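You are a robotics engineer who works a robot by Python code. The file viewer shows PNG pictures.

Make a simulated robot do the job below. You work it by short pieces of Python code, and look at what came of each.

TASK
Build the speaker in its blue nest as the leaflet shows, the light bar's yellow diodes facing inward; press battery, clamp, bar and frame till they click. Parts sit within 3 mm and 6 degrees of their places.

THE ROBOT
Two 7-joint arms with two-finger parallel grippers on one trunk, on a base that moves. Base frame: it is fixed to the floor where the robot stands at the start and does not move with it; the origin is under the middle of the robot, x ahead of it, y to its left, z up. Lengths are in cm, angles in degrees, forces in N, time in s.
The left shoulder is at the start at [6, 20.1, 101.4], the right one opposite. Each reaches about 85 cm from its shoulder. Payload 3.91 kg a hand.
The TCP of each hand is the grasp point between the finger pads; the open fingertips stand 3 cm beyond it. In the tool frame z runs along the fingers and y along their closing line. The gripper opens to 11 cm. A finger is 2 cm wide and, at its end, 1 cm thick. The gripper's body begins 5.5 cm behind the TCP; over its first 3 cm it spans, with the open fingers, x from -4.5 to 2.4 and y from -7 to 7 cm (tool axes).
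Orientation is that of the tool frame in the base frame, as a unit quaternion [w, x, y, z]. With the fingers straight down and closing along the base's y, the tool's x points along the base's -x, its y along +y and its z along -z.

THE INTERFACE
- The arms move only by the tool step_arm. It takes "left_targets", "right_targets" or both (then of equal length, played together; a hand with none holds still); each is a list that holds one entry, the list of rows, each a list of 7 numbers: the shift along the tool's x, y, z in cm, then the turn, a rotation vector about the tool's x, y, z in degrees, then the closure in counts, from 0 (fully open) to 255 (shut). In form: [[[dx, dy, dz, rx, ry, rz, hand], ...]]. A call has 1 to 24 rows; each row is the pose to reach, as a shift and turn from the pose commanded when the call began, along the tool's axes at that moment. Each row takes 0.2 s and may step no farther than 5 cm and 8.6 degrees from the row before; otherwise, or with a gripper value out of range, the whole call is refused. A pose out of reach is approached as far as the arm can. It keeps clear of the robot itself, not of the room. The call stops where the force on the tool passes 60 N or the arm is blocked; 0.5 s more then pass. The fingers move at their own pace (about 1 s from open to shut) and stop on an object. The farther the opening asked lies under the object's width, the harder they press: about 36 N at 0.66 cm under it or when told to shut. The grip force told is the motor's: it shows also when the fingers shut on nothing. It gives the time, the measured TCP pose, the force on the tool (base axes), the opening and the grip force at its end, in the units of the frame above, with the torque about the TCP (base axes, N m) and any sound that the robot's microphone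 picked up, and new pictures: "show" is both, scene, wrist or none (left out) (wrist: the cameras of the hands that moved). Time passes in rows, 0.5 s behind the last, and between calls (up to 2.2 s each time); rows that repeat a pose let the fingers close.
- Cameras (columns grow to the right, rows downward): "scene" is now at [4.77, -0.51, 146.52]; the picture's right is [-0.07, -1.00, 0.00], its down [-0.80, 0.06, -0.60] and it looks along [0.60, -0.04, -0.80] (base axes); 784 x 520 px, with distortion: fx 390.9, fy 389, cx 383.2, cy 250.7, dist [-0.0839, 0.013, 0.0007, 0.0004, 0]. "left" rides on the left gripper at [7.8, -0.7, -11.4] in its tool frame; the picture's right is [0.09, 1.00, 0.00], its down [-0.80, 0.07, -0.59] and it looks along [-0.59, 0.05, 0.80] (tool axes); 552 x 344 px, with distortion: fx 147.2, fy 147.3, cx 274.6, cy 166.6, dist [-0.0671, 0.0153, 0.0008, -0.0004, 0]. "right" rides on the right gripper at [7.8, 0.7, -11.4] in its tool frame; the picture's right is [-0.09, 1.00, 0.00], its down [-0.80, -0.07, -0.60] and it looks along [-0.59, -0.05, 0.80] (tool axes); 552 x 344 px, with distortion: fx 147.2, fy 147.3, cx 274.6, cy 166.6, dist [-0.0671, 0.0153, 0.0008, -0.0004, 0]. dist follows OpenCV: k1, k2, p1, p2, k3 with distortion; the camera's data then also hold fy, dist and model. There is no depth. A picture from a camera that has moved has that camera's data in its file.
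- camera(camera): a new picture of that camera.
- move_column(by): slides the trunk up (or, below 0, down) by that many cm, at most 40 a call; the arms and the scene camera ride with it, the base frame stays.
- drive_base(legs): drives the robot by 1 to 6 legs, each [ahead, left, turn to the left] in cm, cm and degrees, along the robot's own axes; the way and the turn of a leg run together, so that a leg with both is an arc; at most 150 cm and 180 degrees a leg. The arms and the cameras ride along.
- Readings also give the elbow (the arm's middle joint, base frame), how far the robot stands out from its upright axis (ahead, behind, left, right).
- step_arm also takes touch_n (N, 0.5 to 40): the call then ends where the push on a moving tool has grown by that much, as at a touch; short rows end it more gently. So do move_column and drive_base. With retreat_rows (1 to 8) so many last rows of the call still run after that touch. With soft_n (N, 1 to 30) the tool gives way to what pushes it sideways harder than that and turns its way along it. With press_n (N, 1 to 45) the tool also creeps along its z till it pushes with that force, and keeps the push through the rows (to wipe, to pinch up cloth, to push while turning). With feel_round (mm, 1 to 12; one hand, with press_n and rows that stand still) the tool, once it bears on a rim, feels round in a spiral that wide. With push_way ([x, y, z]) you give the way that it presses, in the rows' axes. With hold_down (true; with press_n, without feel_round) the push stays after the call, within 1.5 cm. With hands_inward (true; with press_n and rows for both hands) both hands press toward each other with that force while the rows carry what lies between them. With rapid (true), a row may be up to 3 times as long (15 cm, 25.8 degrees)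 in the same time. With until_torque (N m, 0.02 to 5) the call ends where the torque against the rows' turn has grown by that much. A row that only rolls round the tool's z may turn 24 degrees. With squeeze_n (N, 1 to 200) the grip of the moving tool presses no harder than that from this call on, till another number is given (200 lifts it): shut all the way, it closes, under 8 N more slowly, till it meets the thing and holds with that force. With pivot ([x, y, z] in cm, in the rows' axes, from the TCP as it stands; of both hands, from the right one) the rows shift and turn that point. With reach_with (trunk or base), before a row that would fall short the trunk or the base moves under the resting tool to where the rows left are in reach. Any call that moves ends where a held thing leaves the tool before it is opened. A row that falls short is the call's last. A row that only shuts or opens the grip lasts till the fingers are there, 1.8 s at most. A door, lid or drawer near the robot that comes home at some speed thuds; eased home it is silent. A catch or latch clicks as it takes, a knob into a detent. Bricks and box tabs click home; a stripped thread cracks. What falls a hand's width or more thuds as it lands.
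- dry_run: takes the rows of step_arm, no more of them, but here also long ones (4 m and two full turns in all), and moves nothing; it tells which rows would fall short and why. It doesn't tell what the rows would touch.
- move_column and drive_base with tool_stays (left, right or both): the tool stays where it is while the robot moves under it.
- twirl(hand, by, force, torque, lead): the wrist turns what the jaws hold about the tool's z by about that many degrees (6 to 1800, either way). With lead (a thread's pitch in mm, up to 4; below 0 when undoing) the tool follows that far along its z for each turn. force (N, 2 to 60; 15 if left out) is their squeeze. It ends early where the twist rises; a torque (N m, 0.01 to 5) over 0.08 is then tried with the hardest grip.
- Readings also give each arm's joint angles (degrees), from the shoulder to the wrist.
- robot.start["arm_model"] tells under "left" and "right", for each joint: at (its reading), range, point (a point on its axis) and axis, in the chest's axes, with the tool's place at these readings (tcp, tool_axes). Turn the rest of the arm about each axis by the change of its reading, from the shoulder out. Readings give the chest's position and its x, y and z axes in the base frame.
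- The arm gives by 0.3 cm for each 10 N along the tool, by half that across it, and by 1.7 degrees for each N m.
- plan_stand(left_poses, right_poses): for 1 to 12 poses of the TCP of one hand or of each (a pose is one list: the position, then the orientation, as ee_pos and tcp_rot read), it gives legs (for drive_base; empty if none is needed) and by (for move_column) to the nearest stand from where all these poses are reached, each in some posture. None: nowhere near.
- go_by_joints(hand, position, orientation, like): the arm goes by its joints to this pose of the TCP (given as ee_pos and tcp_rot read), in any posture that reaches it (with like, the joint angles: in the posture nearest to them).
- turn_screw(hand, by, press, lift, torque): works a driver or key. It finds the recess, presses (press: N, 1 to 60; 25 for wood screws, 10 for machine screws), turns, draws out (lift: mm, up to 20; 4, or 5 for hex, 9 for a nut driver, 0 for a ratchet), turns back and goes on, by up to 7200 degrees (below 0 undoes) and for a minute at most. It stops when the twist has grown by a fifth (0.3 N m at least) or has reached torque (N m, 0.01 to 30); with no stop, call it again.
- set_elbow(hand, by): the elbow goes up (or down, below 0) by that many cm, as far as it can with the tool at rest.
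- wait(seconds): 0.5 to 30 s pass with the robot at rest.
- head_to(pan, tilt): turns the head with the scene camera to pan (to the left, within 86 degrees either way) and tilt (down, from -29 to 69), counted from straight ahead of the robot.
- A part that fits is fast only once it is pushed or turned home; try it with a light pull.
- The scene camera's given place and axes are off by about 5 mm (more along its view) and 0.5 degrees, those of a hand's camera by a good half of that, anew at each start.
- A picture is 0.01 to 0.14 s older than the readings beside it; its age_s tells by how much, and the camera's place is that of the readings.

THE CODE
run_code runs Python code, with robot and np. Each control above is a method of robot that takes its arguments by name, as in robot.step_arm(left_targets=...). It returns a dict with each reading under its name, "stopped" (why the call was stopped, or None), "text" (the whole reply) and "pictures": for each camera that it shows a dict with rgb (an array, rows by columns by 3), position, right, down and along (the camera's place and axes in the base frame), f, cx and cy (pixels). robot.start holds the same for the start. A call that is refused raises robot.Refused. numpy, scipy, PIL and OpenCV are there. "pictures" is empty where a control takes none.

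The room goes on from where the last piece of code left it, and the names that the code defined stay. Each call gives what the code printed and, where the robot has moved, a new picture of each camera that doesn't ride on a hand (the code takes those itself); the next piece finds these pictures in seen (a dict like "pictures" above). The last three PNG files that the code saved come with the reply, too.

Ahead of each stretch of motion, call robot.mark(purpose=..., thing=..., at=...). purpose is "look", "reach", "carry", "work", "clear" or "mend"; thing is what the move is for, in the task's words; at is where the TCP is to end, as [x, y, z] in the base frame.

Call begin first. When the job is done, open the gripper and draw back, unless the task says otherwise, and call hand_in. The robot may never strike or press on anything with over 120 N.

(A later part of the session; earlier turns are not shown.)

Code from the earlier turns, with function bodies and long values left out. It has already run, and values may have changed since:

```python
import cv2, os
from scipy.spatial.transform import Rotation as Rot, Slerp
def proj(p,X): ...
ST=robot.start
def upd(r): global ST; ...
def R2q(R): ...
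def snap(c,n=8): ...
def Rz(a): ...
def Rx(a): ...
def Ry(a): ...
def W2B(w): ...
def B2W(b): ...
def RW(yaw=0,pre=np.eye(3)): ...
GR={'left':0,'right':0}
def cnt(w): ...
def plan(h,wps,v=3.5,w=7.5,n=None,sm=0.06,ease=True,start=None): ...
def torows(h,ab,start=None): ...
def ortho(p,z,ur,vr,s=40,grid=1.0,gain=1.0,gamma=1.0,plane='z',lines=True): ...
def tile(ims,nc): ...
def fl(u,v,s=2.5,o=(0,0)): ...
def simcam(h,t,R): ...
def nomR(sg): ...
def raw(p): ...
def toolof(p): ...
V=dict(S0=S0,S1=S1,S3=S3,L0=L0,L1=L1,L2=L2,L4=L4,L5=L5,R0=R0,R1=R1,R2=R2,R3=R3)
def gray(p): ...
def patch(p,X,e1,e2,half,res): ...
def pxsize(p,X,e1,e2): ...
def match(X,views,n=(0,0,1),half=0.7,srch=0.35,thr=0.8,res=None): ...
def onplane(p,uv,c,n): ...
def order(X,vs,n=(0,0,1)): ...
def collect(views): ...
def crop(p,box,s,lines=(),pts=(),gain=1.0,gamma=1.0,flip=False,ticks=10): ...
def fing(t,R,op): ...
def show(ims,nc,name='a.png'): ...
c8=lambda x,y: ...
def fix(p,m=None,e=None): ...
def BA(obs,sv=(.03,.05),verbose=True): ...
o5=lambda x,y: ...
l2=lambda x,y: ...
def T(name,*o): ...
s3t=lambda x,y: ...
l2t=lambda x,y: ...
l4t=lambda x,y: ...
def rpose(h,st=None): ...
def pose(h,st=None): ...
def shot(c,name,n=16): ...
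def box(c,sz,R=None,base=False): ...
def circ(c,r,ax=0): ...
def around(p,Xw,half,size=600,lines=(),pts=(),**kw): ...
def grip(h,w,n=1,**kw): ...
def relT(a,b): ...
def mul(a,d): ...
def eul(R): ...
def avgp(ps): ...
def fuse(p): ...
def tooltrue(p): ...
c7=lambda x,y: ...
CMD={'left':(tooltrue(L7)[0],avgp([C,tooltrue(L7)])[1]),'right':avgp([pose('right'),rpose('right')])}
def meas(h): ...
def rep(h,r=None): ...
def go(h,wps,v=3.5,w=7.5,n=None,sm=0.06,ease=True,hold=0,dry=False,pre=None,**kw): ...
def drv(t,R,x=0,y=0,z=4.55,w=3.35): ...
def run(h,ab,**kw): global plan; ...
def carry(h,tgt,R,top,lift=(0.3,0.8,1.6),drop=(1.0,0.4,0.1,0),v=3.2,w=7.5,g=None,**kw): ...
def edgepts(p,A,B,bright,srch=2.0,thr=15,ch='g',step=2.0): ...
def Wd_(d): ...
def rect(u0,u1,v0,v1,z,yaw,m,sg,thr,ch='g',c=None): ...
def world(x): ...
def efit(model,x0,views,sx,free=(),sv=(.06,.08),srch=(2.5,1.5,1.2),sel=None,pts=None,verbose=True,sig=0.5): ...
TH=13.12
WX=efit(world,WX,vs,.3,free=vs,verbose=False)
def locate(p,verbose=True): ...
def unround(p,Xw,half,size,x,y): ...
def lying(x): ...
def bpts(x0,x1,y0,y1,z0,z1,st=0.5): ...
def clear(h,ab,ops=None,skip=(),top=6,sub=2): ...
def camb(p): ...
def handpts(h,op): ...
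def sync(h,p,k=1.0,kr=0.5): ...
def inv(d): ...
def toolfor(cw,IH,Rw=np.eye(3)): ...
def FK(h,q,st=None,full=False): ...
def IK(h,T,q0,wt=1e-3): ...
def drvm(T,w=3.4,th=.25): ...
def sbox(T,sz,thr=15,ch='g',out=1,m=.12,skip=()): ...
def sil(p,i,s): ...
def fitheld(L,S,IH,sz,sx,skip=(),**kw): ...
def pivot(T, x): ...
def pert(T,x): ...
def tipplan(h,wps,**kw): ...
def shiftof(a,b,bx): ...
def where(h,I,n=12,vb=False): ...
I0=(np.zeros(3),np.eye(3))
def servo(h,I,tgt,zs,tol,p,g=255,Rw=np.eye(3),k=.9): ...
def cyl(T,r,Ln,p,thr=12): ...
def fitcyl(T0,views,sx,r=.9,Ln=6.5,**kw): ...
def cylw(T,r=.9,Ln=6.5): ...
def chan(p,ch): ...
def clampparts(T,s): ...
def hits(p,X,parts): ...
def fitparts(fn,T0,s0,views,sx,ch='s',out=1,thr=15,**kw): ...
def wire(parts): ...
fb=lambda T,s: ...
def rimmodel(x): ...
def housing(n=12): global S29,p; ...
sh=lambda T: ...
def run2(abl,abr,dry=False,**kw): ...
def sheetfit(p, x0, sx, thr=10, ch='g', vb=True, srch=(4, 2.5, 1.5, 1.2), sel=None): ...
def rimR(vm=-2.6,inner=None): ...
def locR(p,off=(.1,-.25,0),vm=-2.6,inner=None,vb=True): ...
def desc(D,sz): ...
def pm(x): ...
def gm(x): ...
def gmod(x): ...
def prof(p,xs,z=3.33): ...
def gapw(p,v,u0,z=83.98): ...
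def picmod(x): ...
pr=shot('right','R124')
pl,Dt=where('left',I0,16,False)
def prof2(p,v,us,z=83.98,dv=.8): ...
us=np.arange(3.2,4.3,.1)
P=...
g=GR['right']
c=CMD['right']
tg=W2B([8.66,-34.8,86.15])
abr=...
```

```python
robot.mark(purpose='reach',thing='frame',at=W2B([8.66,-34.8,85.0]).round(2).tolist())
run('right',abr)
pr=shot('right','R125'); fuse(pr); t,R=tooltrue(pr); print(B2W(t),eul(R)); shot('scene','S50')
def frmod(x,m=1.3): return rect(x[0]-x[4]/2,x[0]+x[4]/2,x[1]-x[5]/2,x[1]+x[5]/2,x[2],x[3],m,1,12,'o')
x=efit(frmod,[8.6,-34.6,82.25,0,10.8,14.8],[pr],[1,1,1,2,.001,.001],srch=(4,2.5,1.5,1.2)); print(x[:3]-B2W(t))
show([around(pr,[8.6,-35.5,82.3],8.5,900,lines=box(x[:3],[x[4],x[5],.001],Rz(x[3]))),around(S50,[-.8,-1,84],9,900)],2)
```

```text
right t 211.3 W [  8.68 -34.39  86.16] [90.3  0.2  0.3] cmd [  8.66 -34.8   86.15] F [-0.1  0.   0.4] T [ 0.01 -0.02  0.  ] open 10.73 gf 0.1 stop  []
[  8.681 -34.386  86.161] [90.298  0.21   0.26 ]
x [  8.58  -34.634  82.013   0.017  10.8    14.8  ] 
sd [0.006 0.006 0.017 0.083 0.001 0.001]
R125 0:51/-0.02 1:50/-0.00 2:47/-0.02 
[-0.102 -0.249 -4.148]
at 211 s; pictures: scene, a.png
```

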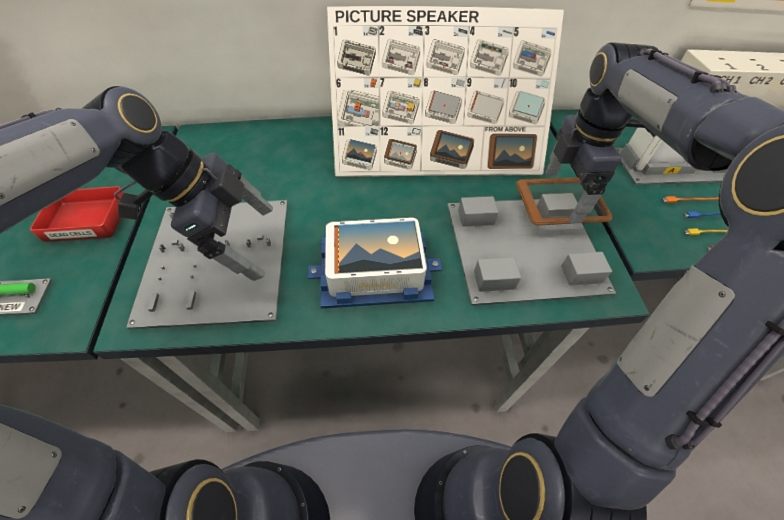

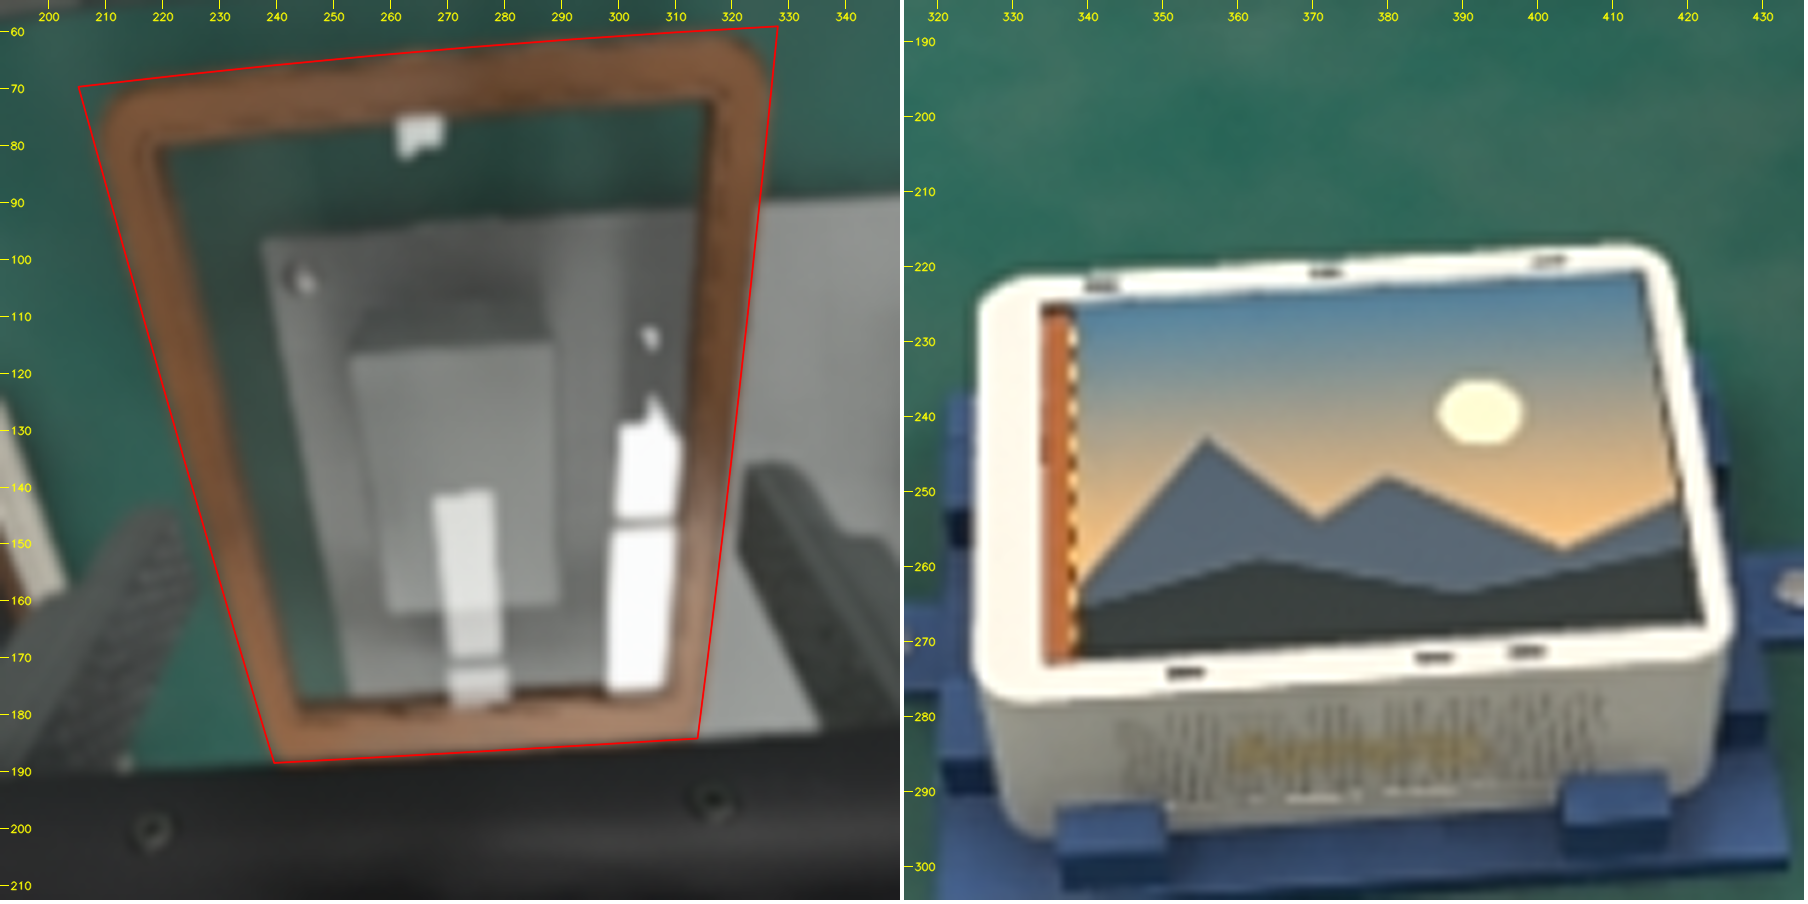

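```python
print(robot.camera(camera='right').get('right_opening'),pr['st'].get('right_opening'))
def fr3(x):
    T_=(W2B([x[0],x[1],x[2]-x[6]/2]),Rz(TH+x[3])); return [s for s in sbox(T_,x[4:7],10,'o',-1,m=1.3) if s[7][2]!=0]
import copy
vs=[dict(V[n]) for n in('R90','R92','R108','R109','R118','R119','R125')]
for p_ in vs: fuse(p_); p_['e']=np.r_[raw(p_)[1]@Wd_([.12,-.25,.05]),0,0,0]
ss=[V[n] for n in('S0','S1','S42','S46','S48')]
x=efit(fr3,[8.7,-34.88,82.2,0,10.7,14.7,.5],vs+ss,[1,1,1,2,.3,.3,.3],free=vs,sv=(.07,.1),sel=sil,srch=(3,2,1.5,1.2))
ln=box([x[0],x[1],x[2]-x[6]/2],x[4:7],Rz(x[3]))
show([crop(vs[3],(60,60,230,200),5.5,ln,gamma=.8),crop(vs[1],(0,0,190,110),5,ln,gamma=.8)],2)
print(B2W(tooltrue(vs[-1])[0]))
t,R=tooltrue(pr)
show([crop(pr,(195,120,240,175),14,fing(t+R[:,2]*.15,R,10.73)),crop(pr,(305,120,350,175),14,fing(t+R[:,2]*.15,R,10.73))],2,'b.png')
```

```text
None 10.73
x [  8.568 -34.747  82.577   0.011  10.454  14.557   0.596] 
sd [0.028 0.02  0.037 0.056 0.043 0.037 0.05 ]
R90 2:38/0.01 4:27/0.05 7:22/0.03 [ 0.18 -0.18  0.05]
R92 2:43/-0.01 4:27/-0.02 7:4/-0.17 [ 0.05 -0.16  0.11]
R108 0:38/-0.01 4:35/0.02 7:54/0.03 [ 0.15 -0.05  0.02]
R109 0:42/-0.00 4:37/-0.01 7:59/0.02 [0.16 0.02 0.12]
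R118 2:46/0.01 5:16/-0.03 7:23/-0.02 [-0.04 -0.02  0.11]
R119 2:45/0.02 5:14/-0.07 7:22/-0.02 [-0.01 -0.11  0.17]
R125 0:45/-0.01 5:52/-0.03 7:51/-0.02 [0.01 0.01 0.07]
S0 1:14/0.13 2:12/-0.12 4:20/-0.01 
S1 1:17/0.04 2:16/-0.15 4:29/-0.06 7:27/0.33 
S42 1:12/-0.15 2:18/-0.06 4:33/0.03 7:7/0.03 
S46 1:14/-0.04 2:18/-0.12 4:33/-0.06 7:8/0.22 
S48 1:13/0.02 2:18/-0.16 4:33/-0.04 7:10/0.22 
[  8.69  -34.377  86.227]
at 211 s; pictures: a.png, b.png
```

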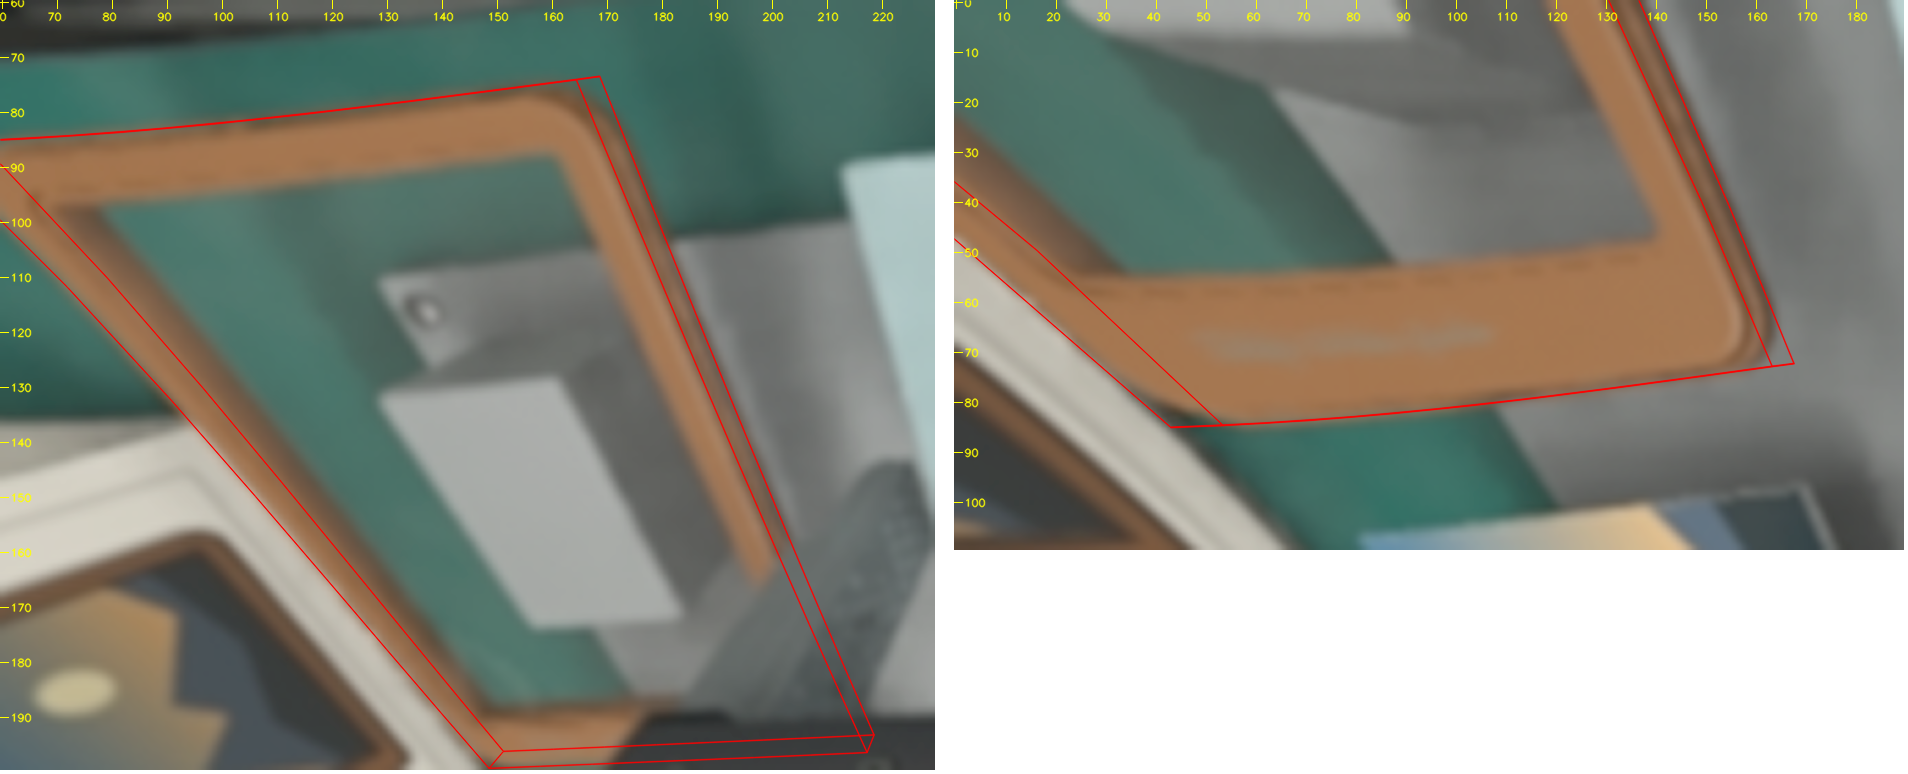

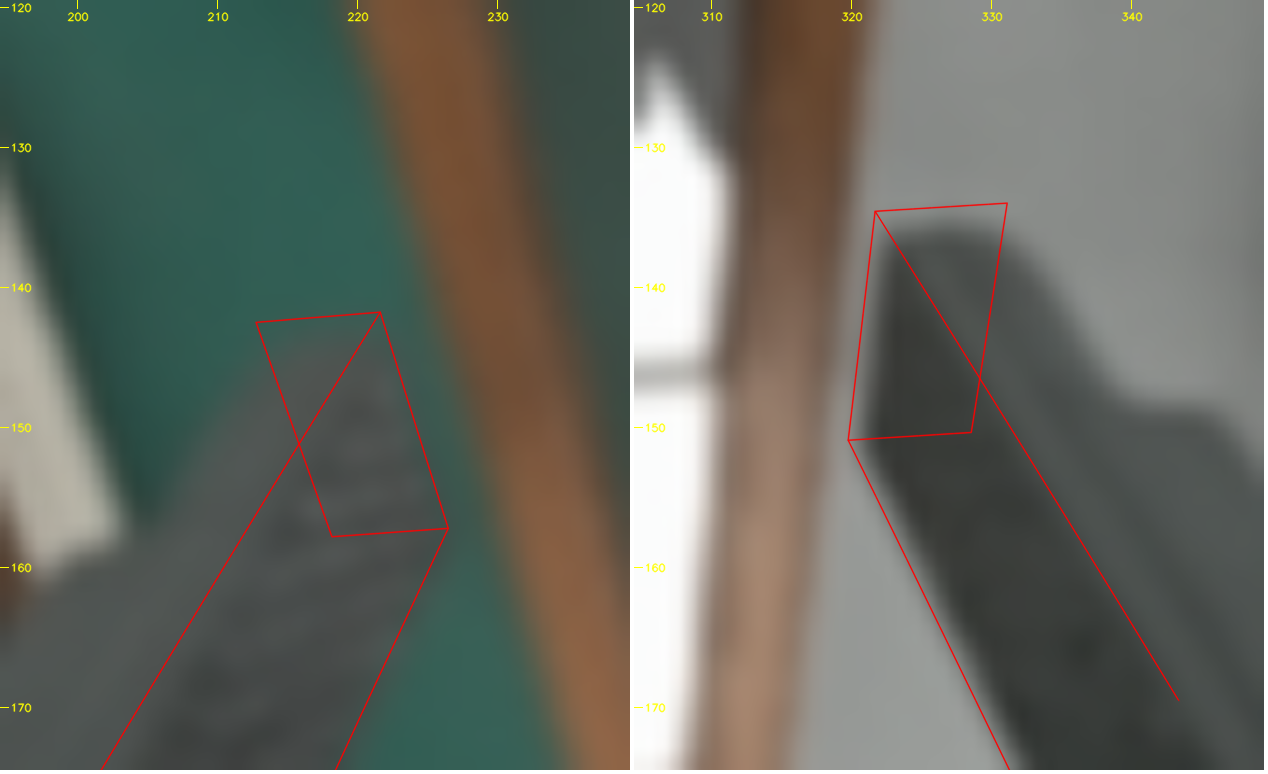

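```python
CMD['right']=(t,Slerp([0,1],Rot.from_matrix([CMD['right'][1],R]))(.8).as_matrix()); tg=t+Wd_([-.07,-.27,-.18])
robot.mark(purpose='reach',thing='frame',at=(tg-[0,0,.85]).round(2).tolist())
r=run('right',[(tg,RW(90),0)])
def frrel(name):
    global pr,t,R,x
    pr=shot('right',name); fuse(pr); t,R=tooltrue(pr)
    x=efit(frmod,[8.6,-34.6,82.2,0,10.68,14.7],[pr],[1,1,1,2,.001,.001],srch=(4,2.5,1.5,1.2),verbose=False)
    d=relT((t,R),(W2B(x[:3]),Rz(TH+x[3])))[0]; print('frame',x[:4],'rel',d,'tool',B2W(t),eul(R)); return d
d=frrel('R126')
```

```text
right t 211.8 W [  8.64 -34.73  85.91] [89.7 -0.2  0.3] cmd [  8.61 -34.66  85.98] F [ 0.7  0.  -0.5] T [ 0.01  0.05 -0.03] open 10.73 gf 0.1 stop  []
frame [  8.615 -34.831  82.211  -0.024] rel [0.121 0.041 3.698] tool [  8.642 -34.728  85.909] [89.683 -0.222  0.277]
at 212 s; pictures: scene
```

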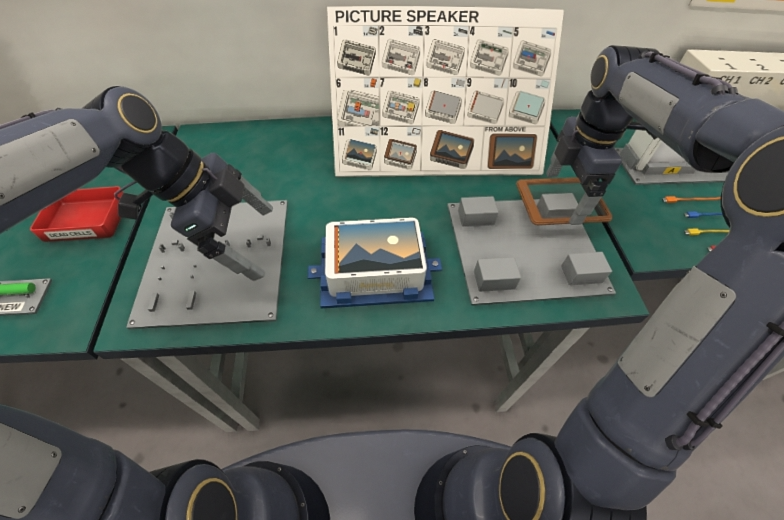

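```python
r=upd(robot.step_arm(right_targets=[[[0,0,0,0,0,0,14],[0,0,0,0,0,0,0]]])); GR['right']=0; rep('right')
d=frrel('R127')
```

```text
right t 213.0 W [  8.63 -34.71  85.88] [89.8 -0.1  0. ] cmd [  8.61 -34.66  85.98] F [0.4 0.3 0. ] T [-0.01 -0.04 -0.01] open 10.99 gf 0.1 stop  []
frame [  8.593 -34.793  82.168   0.069] rel [0.087 0.043 3.711] tool [  8.63  -34.707  85.879] [89.808 -0.082  0.018]
at 213 s; pictures: scene
```

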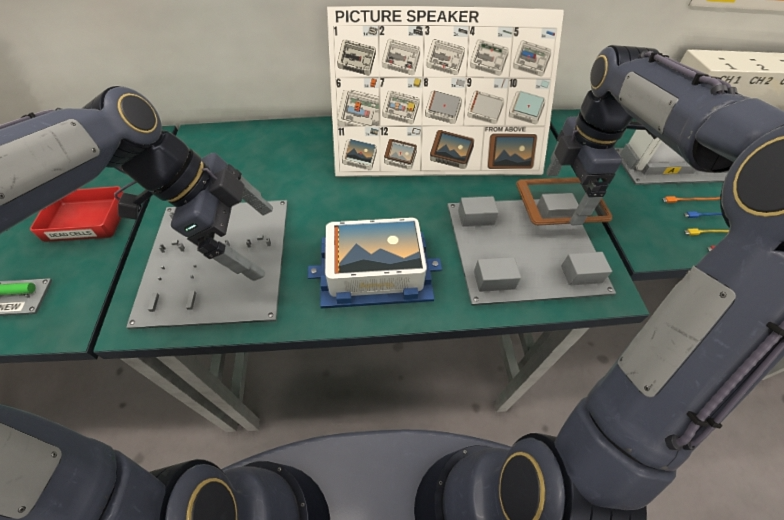

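```python
CMD['right']=(t,CMD['right'][1]); tg=t+Wd_([.01,-.02,-.82])
r=run('right',[(t+(tg-t)*s,RW(90.08),0) for s in(.35,.75,1)],touch_n=3.5)
d=frrel('R128'); shot('scene','S51')
show([around(pr,[8.6,-35.5,82.3],8.5,900,lines=box(x[:3],[x[4],x[5],.001],Rz(x[3]))),around(S51,[7,-34.8,82],9,900)],2); print(shiftof(S50,S51,(515,175,550,228)))
```

```text
right t 213.9 W [  8.67 -34.85  85.07] [89.7 -0.1  0. ] cmd [  8.64 -34.73  85.06] F [-0.6 -0.2  0.1] T [0.02 0.03 0.01] open 10.99 gf 0.0 stop  []
frame [  8.62  -34.804  82.172  -0.052] rel [-0.046  0.06   2.897] tool [  8.672 -34.851  85.069] [89.73  -0.148  0.015]
(array([0., 0.]), 0.9931676387786865)
at 214 s; pictures: scene, a.png
```

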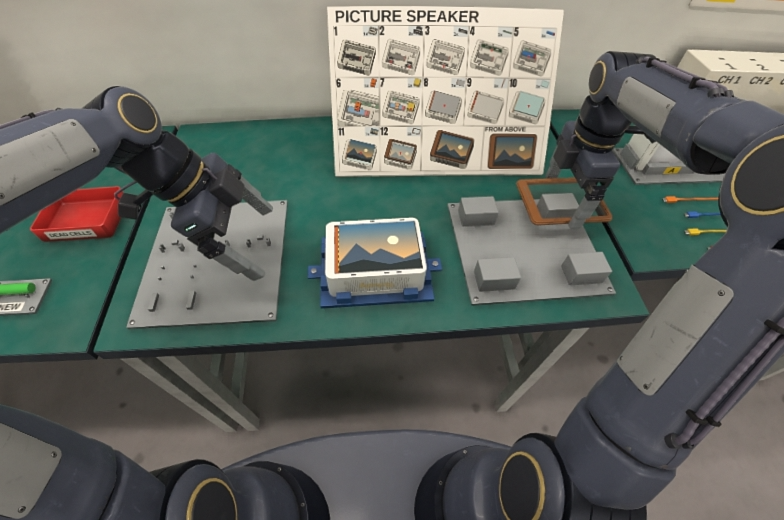

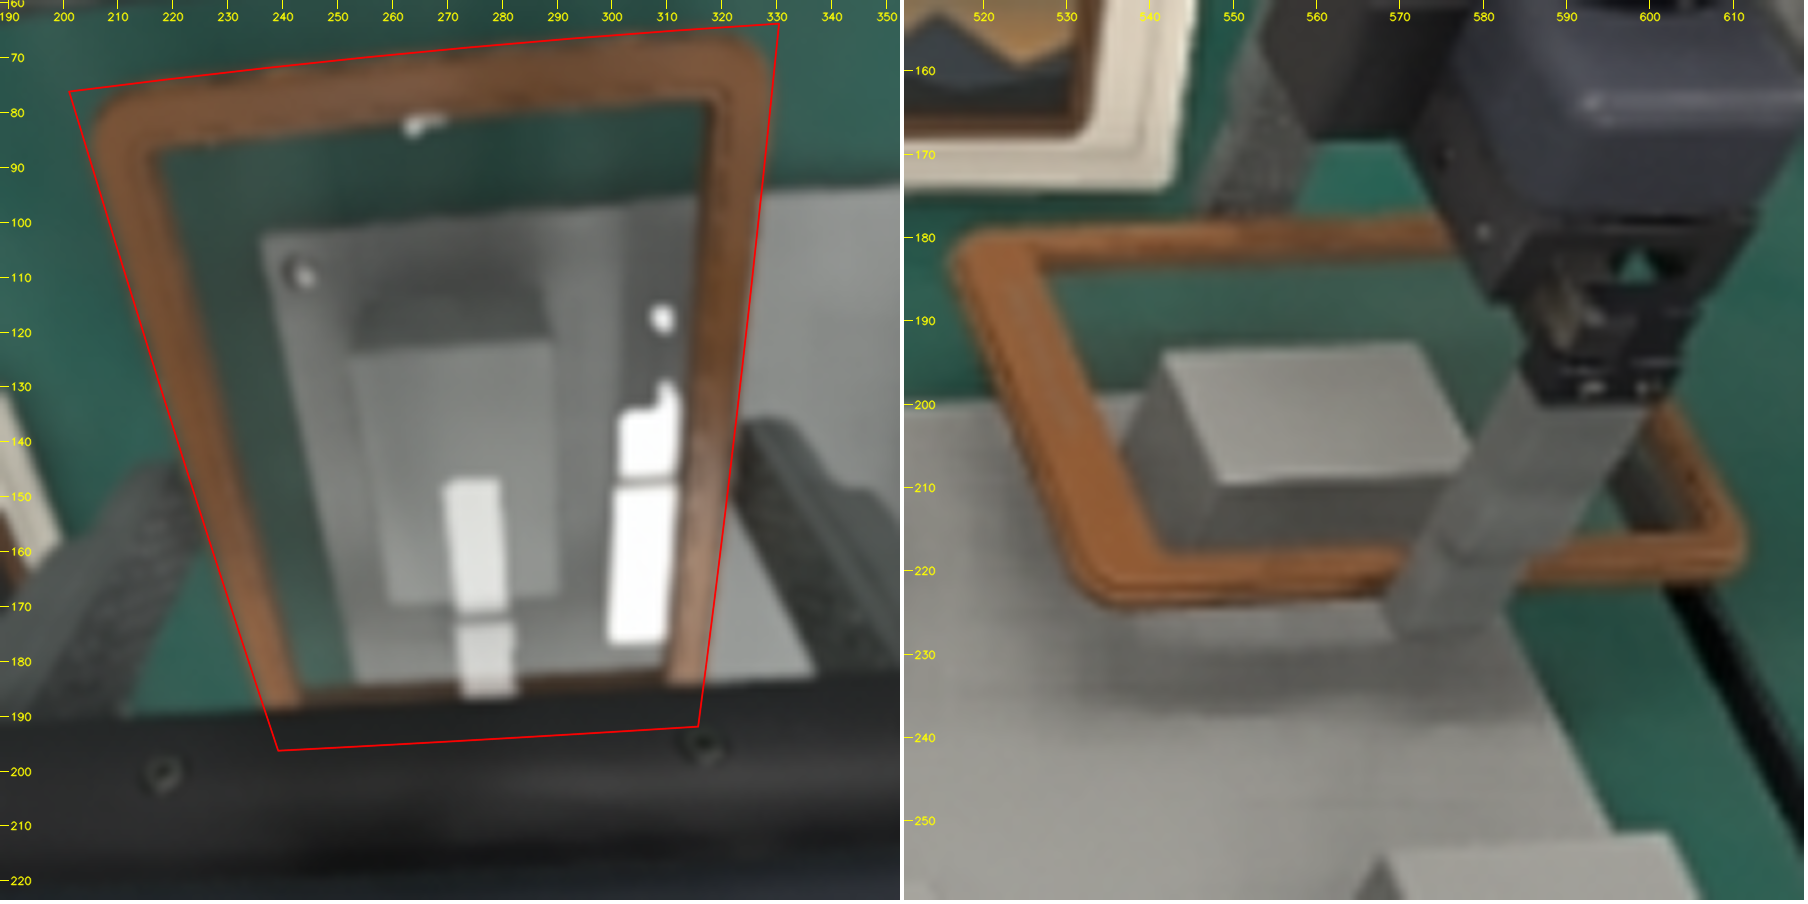

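```python
grip('right',0,squeeze_n=30)
d=frrel('R129'); shot('scene','S52'); print(shiftof(S50,S52,(515,175,550,228)))
show([crop(S52,(555,200,600,235),20,fing(t+R[:,2]*.15+Wd_([.05,-.1,.05]),R,ST['right_opening']))],1)
```

```text
right t 214.8 W [  8.69 -34.88  85.06] [89.7 -0.   0. ] cmd [  8.64 -34.73  85.06] F [ 0.7 -0.1  1.9] T [0.   0.02 0.03] open 10.7 gf 27.7 stop  []
frame [  8.666 -34.804  82.194  -0.064] rel [-0.07   0.027  2.866] tool [  8.69  -34.876  85.06 ] [89.731 -0.033  0.033]
(array([0., 0.]), 0.9883241653442383)
at 215 s; pictures: scene, a.png
```

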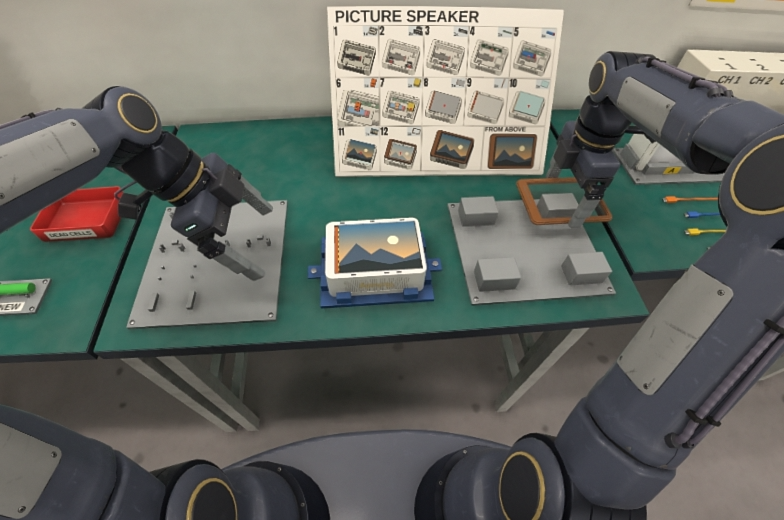

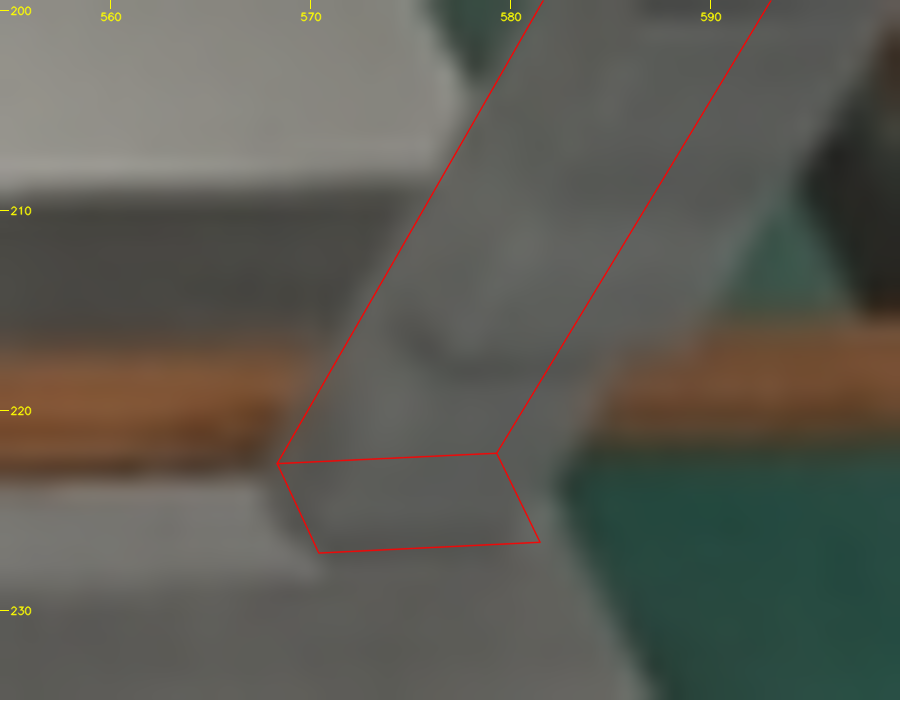

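```python
IHf=(np.array([d[0],.04,2.87]),RW(90).T@Rz(TH)); FS=[10.7,14.7,.45]; RF=Rz(-.13)
def picW(x):
    P_=[W2B([x[2*i],x[2*i+1],83.9]) for i in range(6)]; L=[]
    for i in range(5):
        a,b=P_[i],P_[i+1]; l=np.linalg.norm(b-a); e=(b-a)/l
        L.append((a+e*(1.3 if i==0 else .3),b-e*(.9 if i==4 else .3),Wd_([1,0,0]),10,'o'))
    for k in range(10):
        f=lambda an,r=x[14]: W2B([x[12]+r*np.cos(an),x[13]+r*np.sin(an),83.9]); an=k*np.pi/5
        L.append((f(an-.15),f(an+.15),-Wd_([np.cos(an),np.sin(an),0]),15,'r'))
    return L
PX=efit(picW,[-3.5,4.5,-.08,2.1,-2.32,-.08,-1.26,-1.54,-3.35,-4.9,-2.28,-7.26,.21,-3.57,.9],[V['R124']],.1)
def locF(p,off=(.05,-.25,.05),vb=True):
    fuse(p); p['e']=np.r_[raw(p)[1]@Wd_(off),0,0,0]
    efit(lambda x: picW(PX),[],[p],1,free=[p],verbose=vb,sv=(.15,.1),srch=(4,2.5,1.5,1.2))
    t,R=tooltrue(p); print(' tool',B2W(t).round(3),eul(R).round(2)); return t,R
CMD['right']=(t+Wd_([.05,-.15,.05]),Slerp([0,1],Rot.from_matrix([CMD['right'][1],R]))(.6).as_matrix())
tp,Rp=toolfor([-0.835,-0.58,85.05],IHf,RF); print(B2W(tp))
robot.mark(purpose='carry',thing='frame',at=tp.round(2).tolist())
carry('right',B2W(tp),Rp,89.0,lift=(0.3,0.9,1.7),drop=(0.5,0.15,0),v=2.7)
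pr=shot('right','R130'); D=mul(locF(pr),IHf); desc(D,FS); shot('scene','S53')
ln=wire([(pert(D,[0,0,-.15,0,0,0]),FS)])+[(np.array(s[:2]),(0,255,0)) for s in world(WX)[4:8]]
pl=shot('left','L131')
for k in('position','right','down','along'): pl[k]=V['L118'][k].copy()
show([around(pr,[-.8,-3,84],9,640,lines=ln),around(S53,[-.8,-1,84],9,640,lines=ln),around(pl,[-.8,1,84],9,640,lines=ln)],3)
show([around(pr,[-.8,-3,84],9,640),around(S53,[-.8,-1,84],9,640),around(pl,[-.8,1,84],9,640)],3,'b.png')
```

```text
x [-3.452  4.569 -0.044  2.194 -2.299  0.    -1.256 -1.473 -3.37  -4.876 -2.283 -7.261  0.227 -3.517  0.864] 
sd [0.092 0.084 0.054 0.047 0.051 0.056 0.038 0.056 0.026 0.044 0.061 0.093 0.019 0.018 0.014]
R124 0:9/-0.09 1:9/0.05 2:5/-0.09 3:16/0.02 4:8/-0.01 5:1/0.03 6:2/0.00 7:2/0.05 8:2/0.02 9:1/-0.07 10:1/-0.06 11:2/-0.00 12:2/0.04 13:2/-0.06 14:2/-0.04 
[-0.795 -0.65  87.92 ]
right t 219.6 W [-0.94 -0.26 87.64] [89.8  0.1  0. ] cmd [-0.8  -0.65 87.92] F [ 0.5  0.8 -0.2] T [-0.   -0.01  0.02] open 10.69 gf 27.8 stop  []
R130 0:10/-0.03 1:9/-0.03 2:5/0.02 3:17/0.07 4:8/-0.13 5:2/0.04 6:2/-0.06 7:2/-0.10 8:2/-0.14 9:2/-0.04 10:2/0.02 11:2/0.10 12:2/0.02 13:2/-0.02 14:2/-0.02 [ 0.08 -0.27  0.06]
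 tool [-0.858 -0.53  87.696] [89.8   0.11 -0.  ]
centre [-0.903 -0.46  84.826] rot [-0.    0.11 -0.2 ] ends [[-0.877, 6.89, 84.826], [-0.929, -7.81, 84.826]]
at 220 s; pictures: scene, a.png, b.png
```

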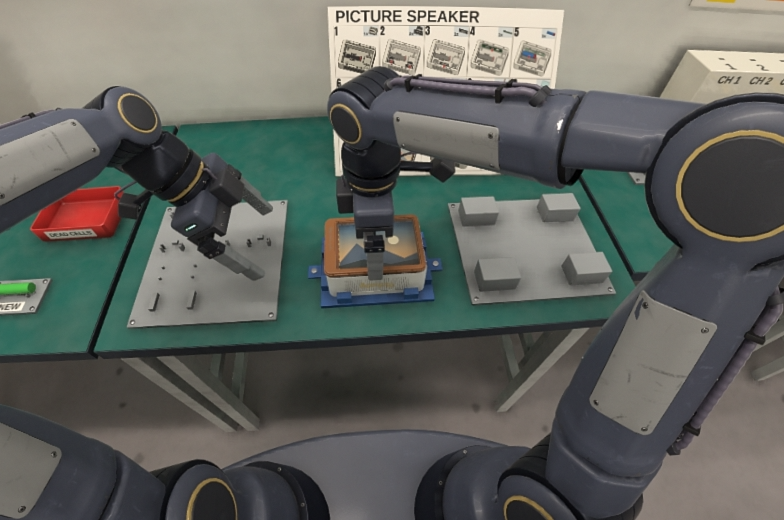

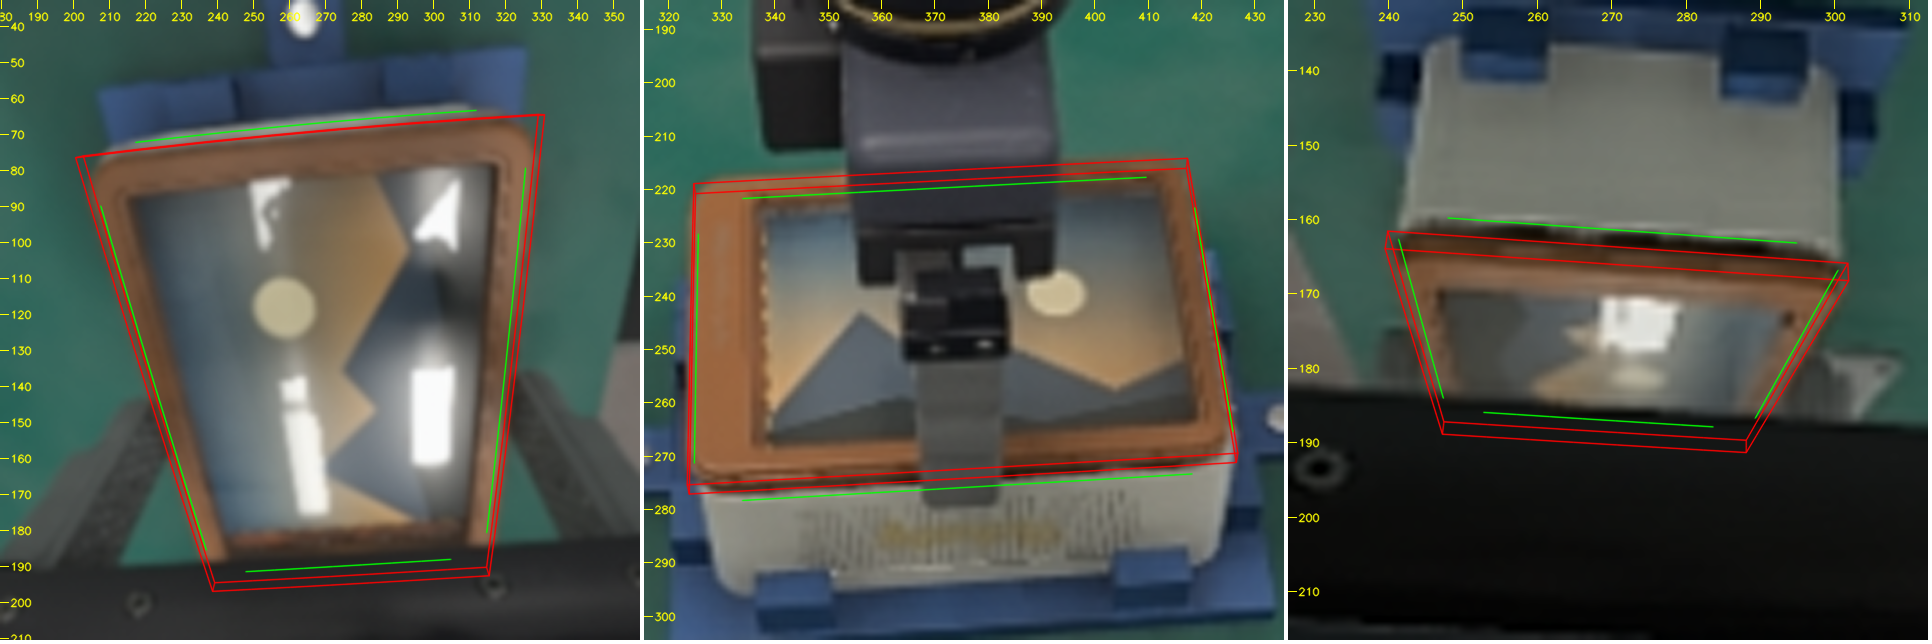

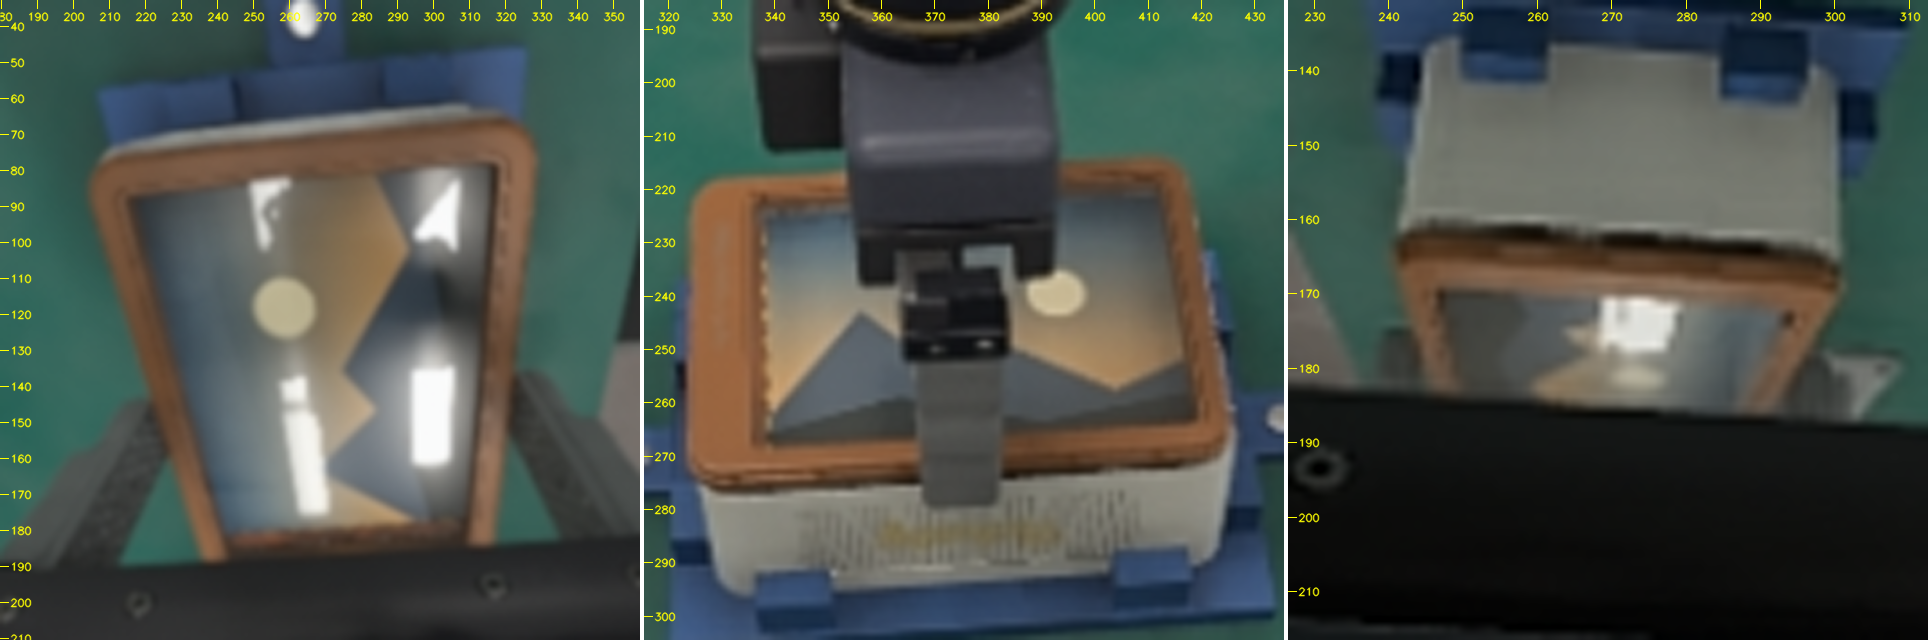

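```python
sync('right',pr,1,.5)
ab=[toolfor([-0.835,-0.57,z_],IHf,RF)+(255,) for z_ in (84.7,84.55,84.45)]
robot.mark(purpose='carry',thing='frame',at=ab[-1][0].round(2).tolist())
r=run('right',ab,touch_n=3.5)
def look(n):
    global pr,pl,D
    pr=shot('right','R%d'%n); D=mul(locF(pr),IHf); desc(D,FS); S_=shot('scene','S%d'%n)
    pl=shot('left','L%d'%n)
    for k in('position','right','down','along'): pl[k]=V['L118'][k].copy()
    ln=[(np.array(s[:2]),(0,255,0)) for s in world(WX)[4:8]]
    show([around(pr,[-.8,-3,84],9,640,lines=ln),around(S_,[-.8,-1,84],9,640),around(pl,[-.8,1,84],9,640)],3)
look(132)
```

```text
right t 221.1 W [-0.8  -0.46 87.32] [89.8  0.1  0. ] cmd [-0.8  -0.64 87.32] F [ 0.2 -0.4 -0.5] T [-0.03 -0.   -0.01] open 10.69 gf 27.8 stop stopped in row 3 (right hand): the force on the tool changed by as much as was asked; the  []
R132 0:10/0.00 1:9/-0.06 2:5/0.02 3:17/0.06 4:8/-0.17 5:2/0.02 6:2/-0.08 7:2/-0.12 8:2/-0.05 9:2/-0.01 10:2/0.17 11:2/0.05 12:2/0.07 13:2/-0.00 14:2/0.02 [-0.   -0.23  0.12]
 tool [-0.8   -0.69  87.431] [89.8   0.11  0.02]
centre [-0.845 -0.619 84.561] rot [ 0.02  0.11 -0.2 ] ends [[-0.82, 6.731, 84.563], [-0.871, -7.969, 84.559]]
at 221 s; pictures: scene, a.png
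```

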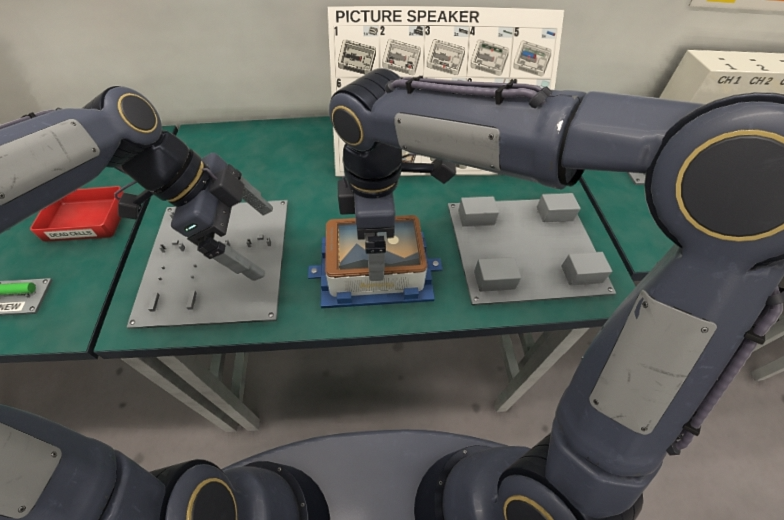

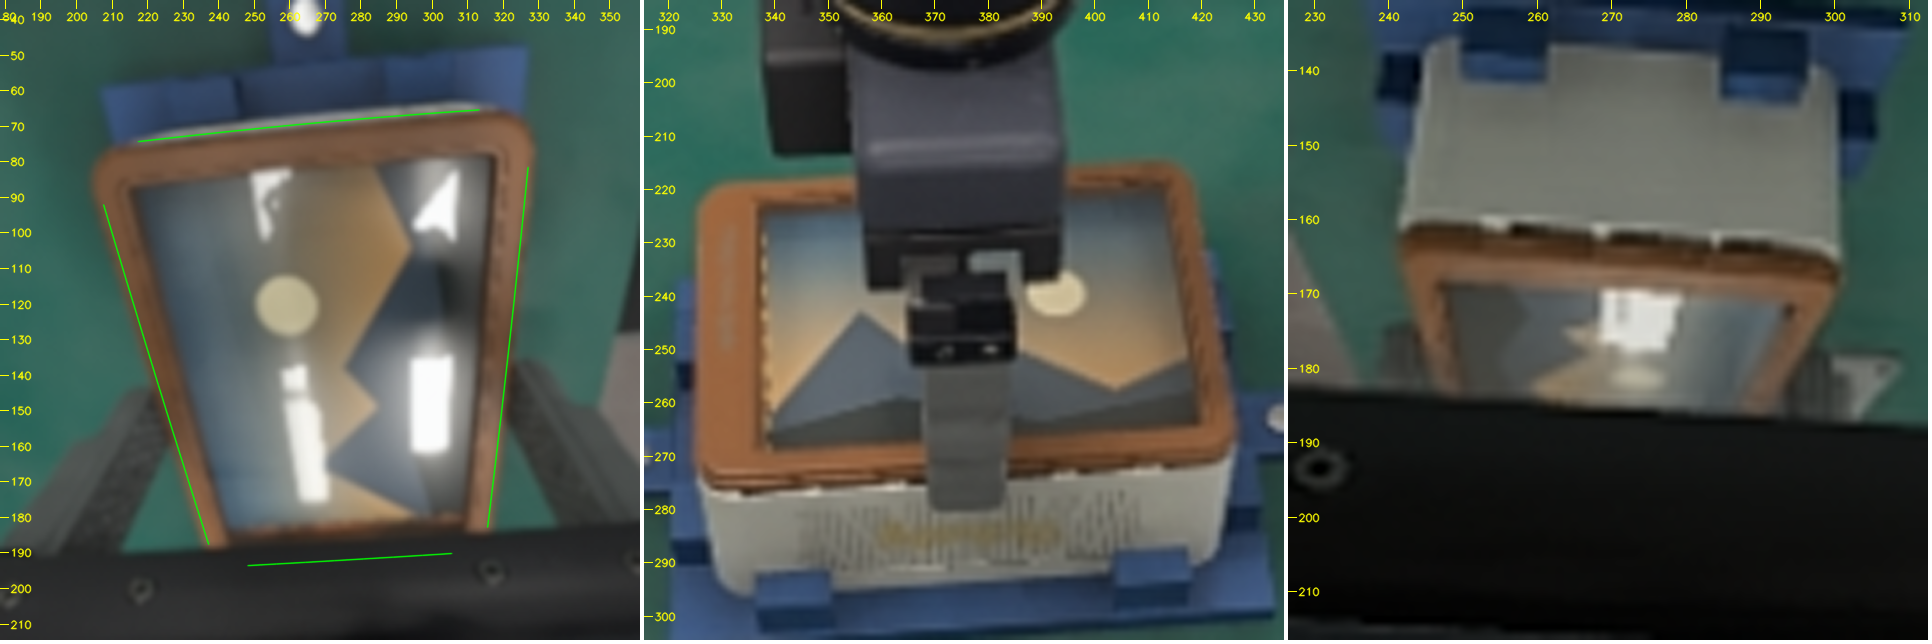

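```python
sync('right',pr,1,.5)
ab=[toolfor([-0.835,-0.585,84.52],IHf,RF)+(255,)]*7
robot.mark(purpose='work',thing='frame',at=(ab[-1][0]-[0,0,.15]).round(2).tolist())
r=run('right',ab,press_n=24)
look(133); d=frrel('R134')
```

```text
right t 222.7 W [-0.82 -0.49 87.24] [89.8  0.   0.1] cmd [-0.8  -0.66 86.5 ] F [-0.4 -3.2 24.7] T [0.2  0.57 0.04] open 10.69 gf 27.7 stop  ['heard: snap']
R133 0:10/-0.04 1:9/-0.06 2:5/-0.01 3:17/0.07 4:8/-0.15 5:2/-0.05 6:2/-0.06 7:2/-0.10 8:2/-0.16 9:2/-0.04 10:2/0.14 11:2/0.05 12:2/0.12 13:2/-0.01 14:2/-0.00 [ 0.02 -0.21  0.08]
 tool [-0.803 -0.698 87.318] [89.82  0.02  0.11]
centre [-0.844 -0.622 84.448] rot [ 0.11  0.02 -0.18] ends [[-0.82, 6.728, 84.462], [-0.867, -7.972, 84.435]]
frame [  8.6 -34.6  82.2   0. ] rel [34.092 -9.544  4.956] tool [-0.825 -0.487 87.236] [89.804  0.03   0.127]
at 223 s; pictures: scene, a.png
```

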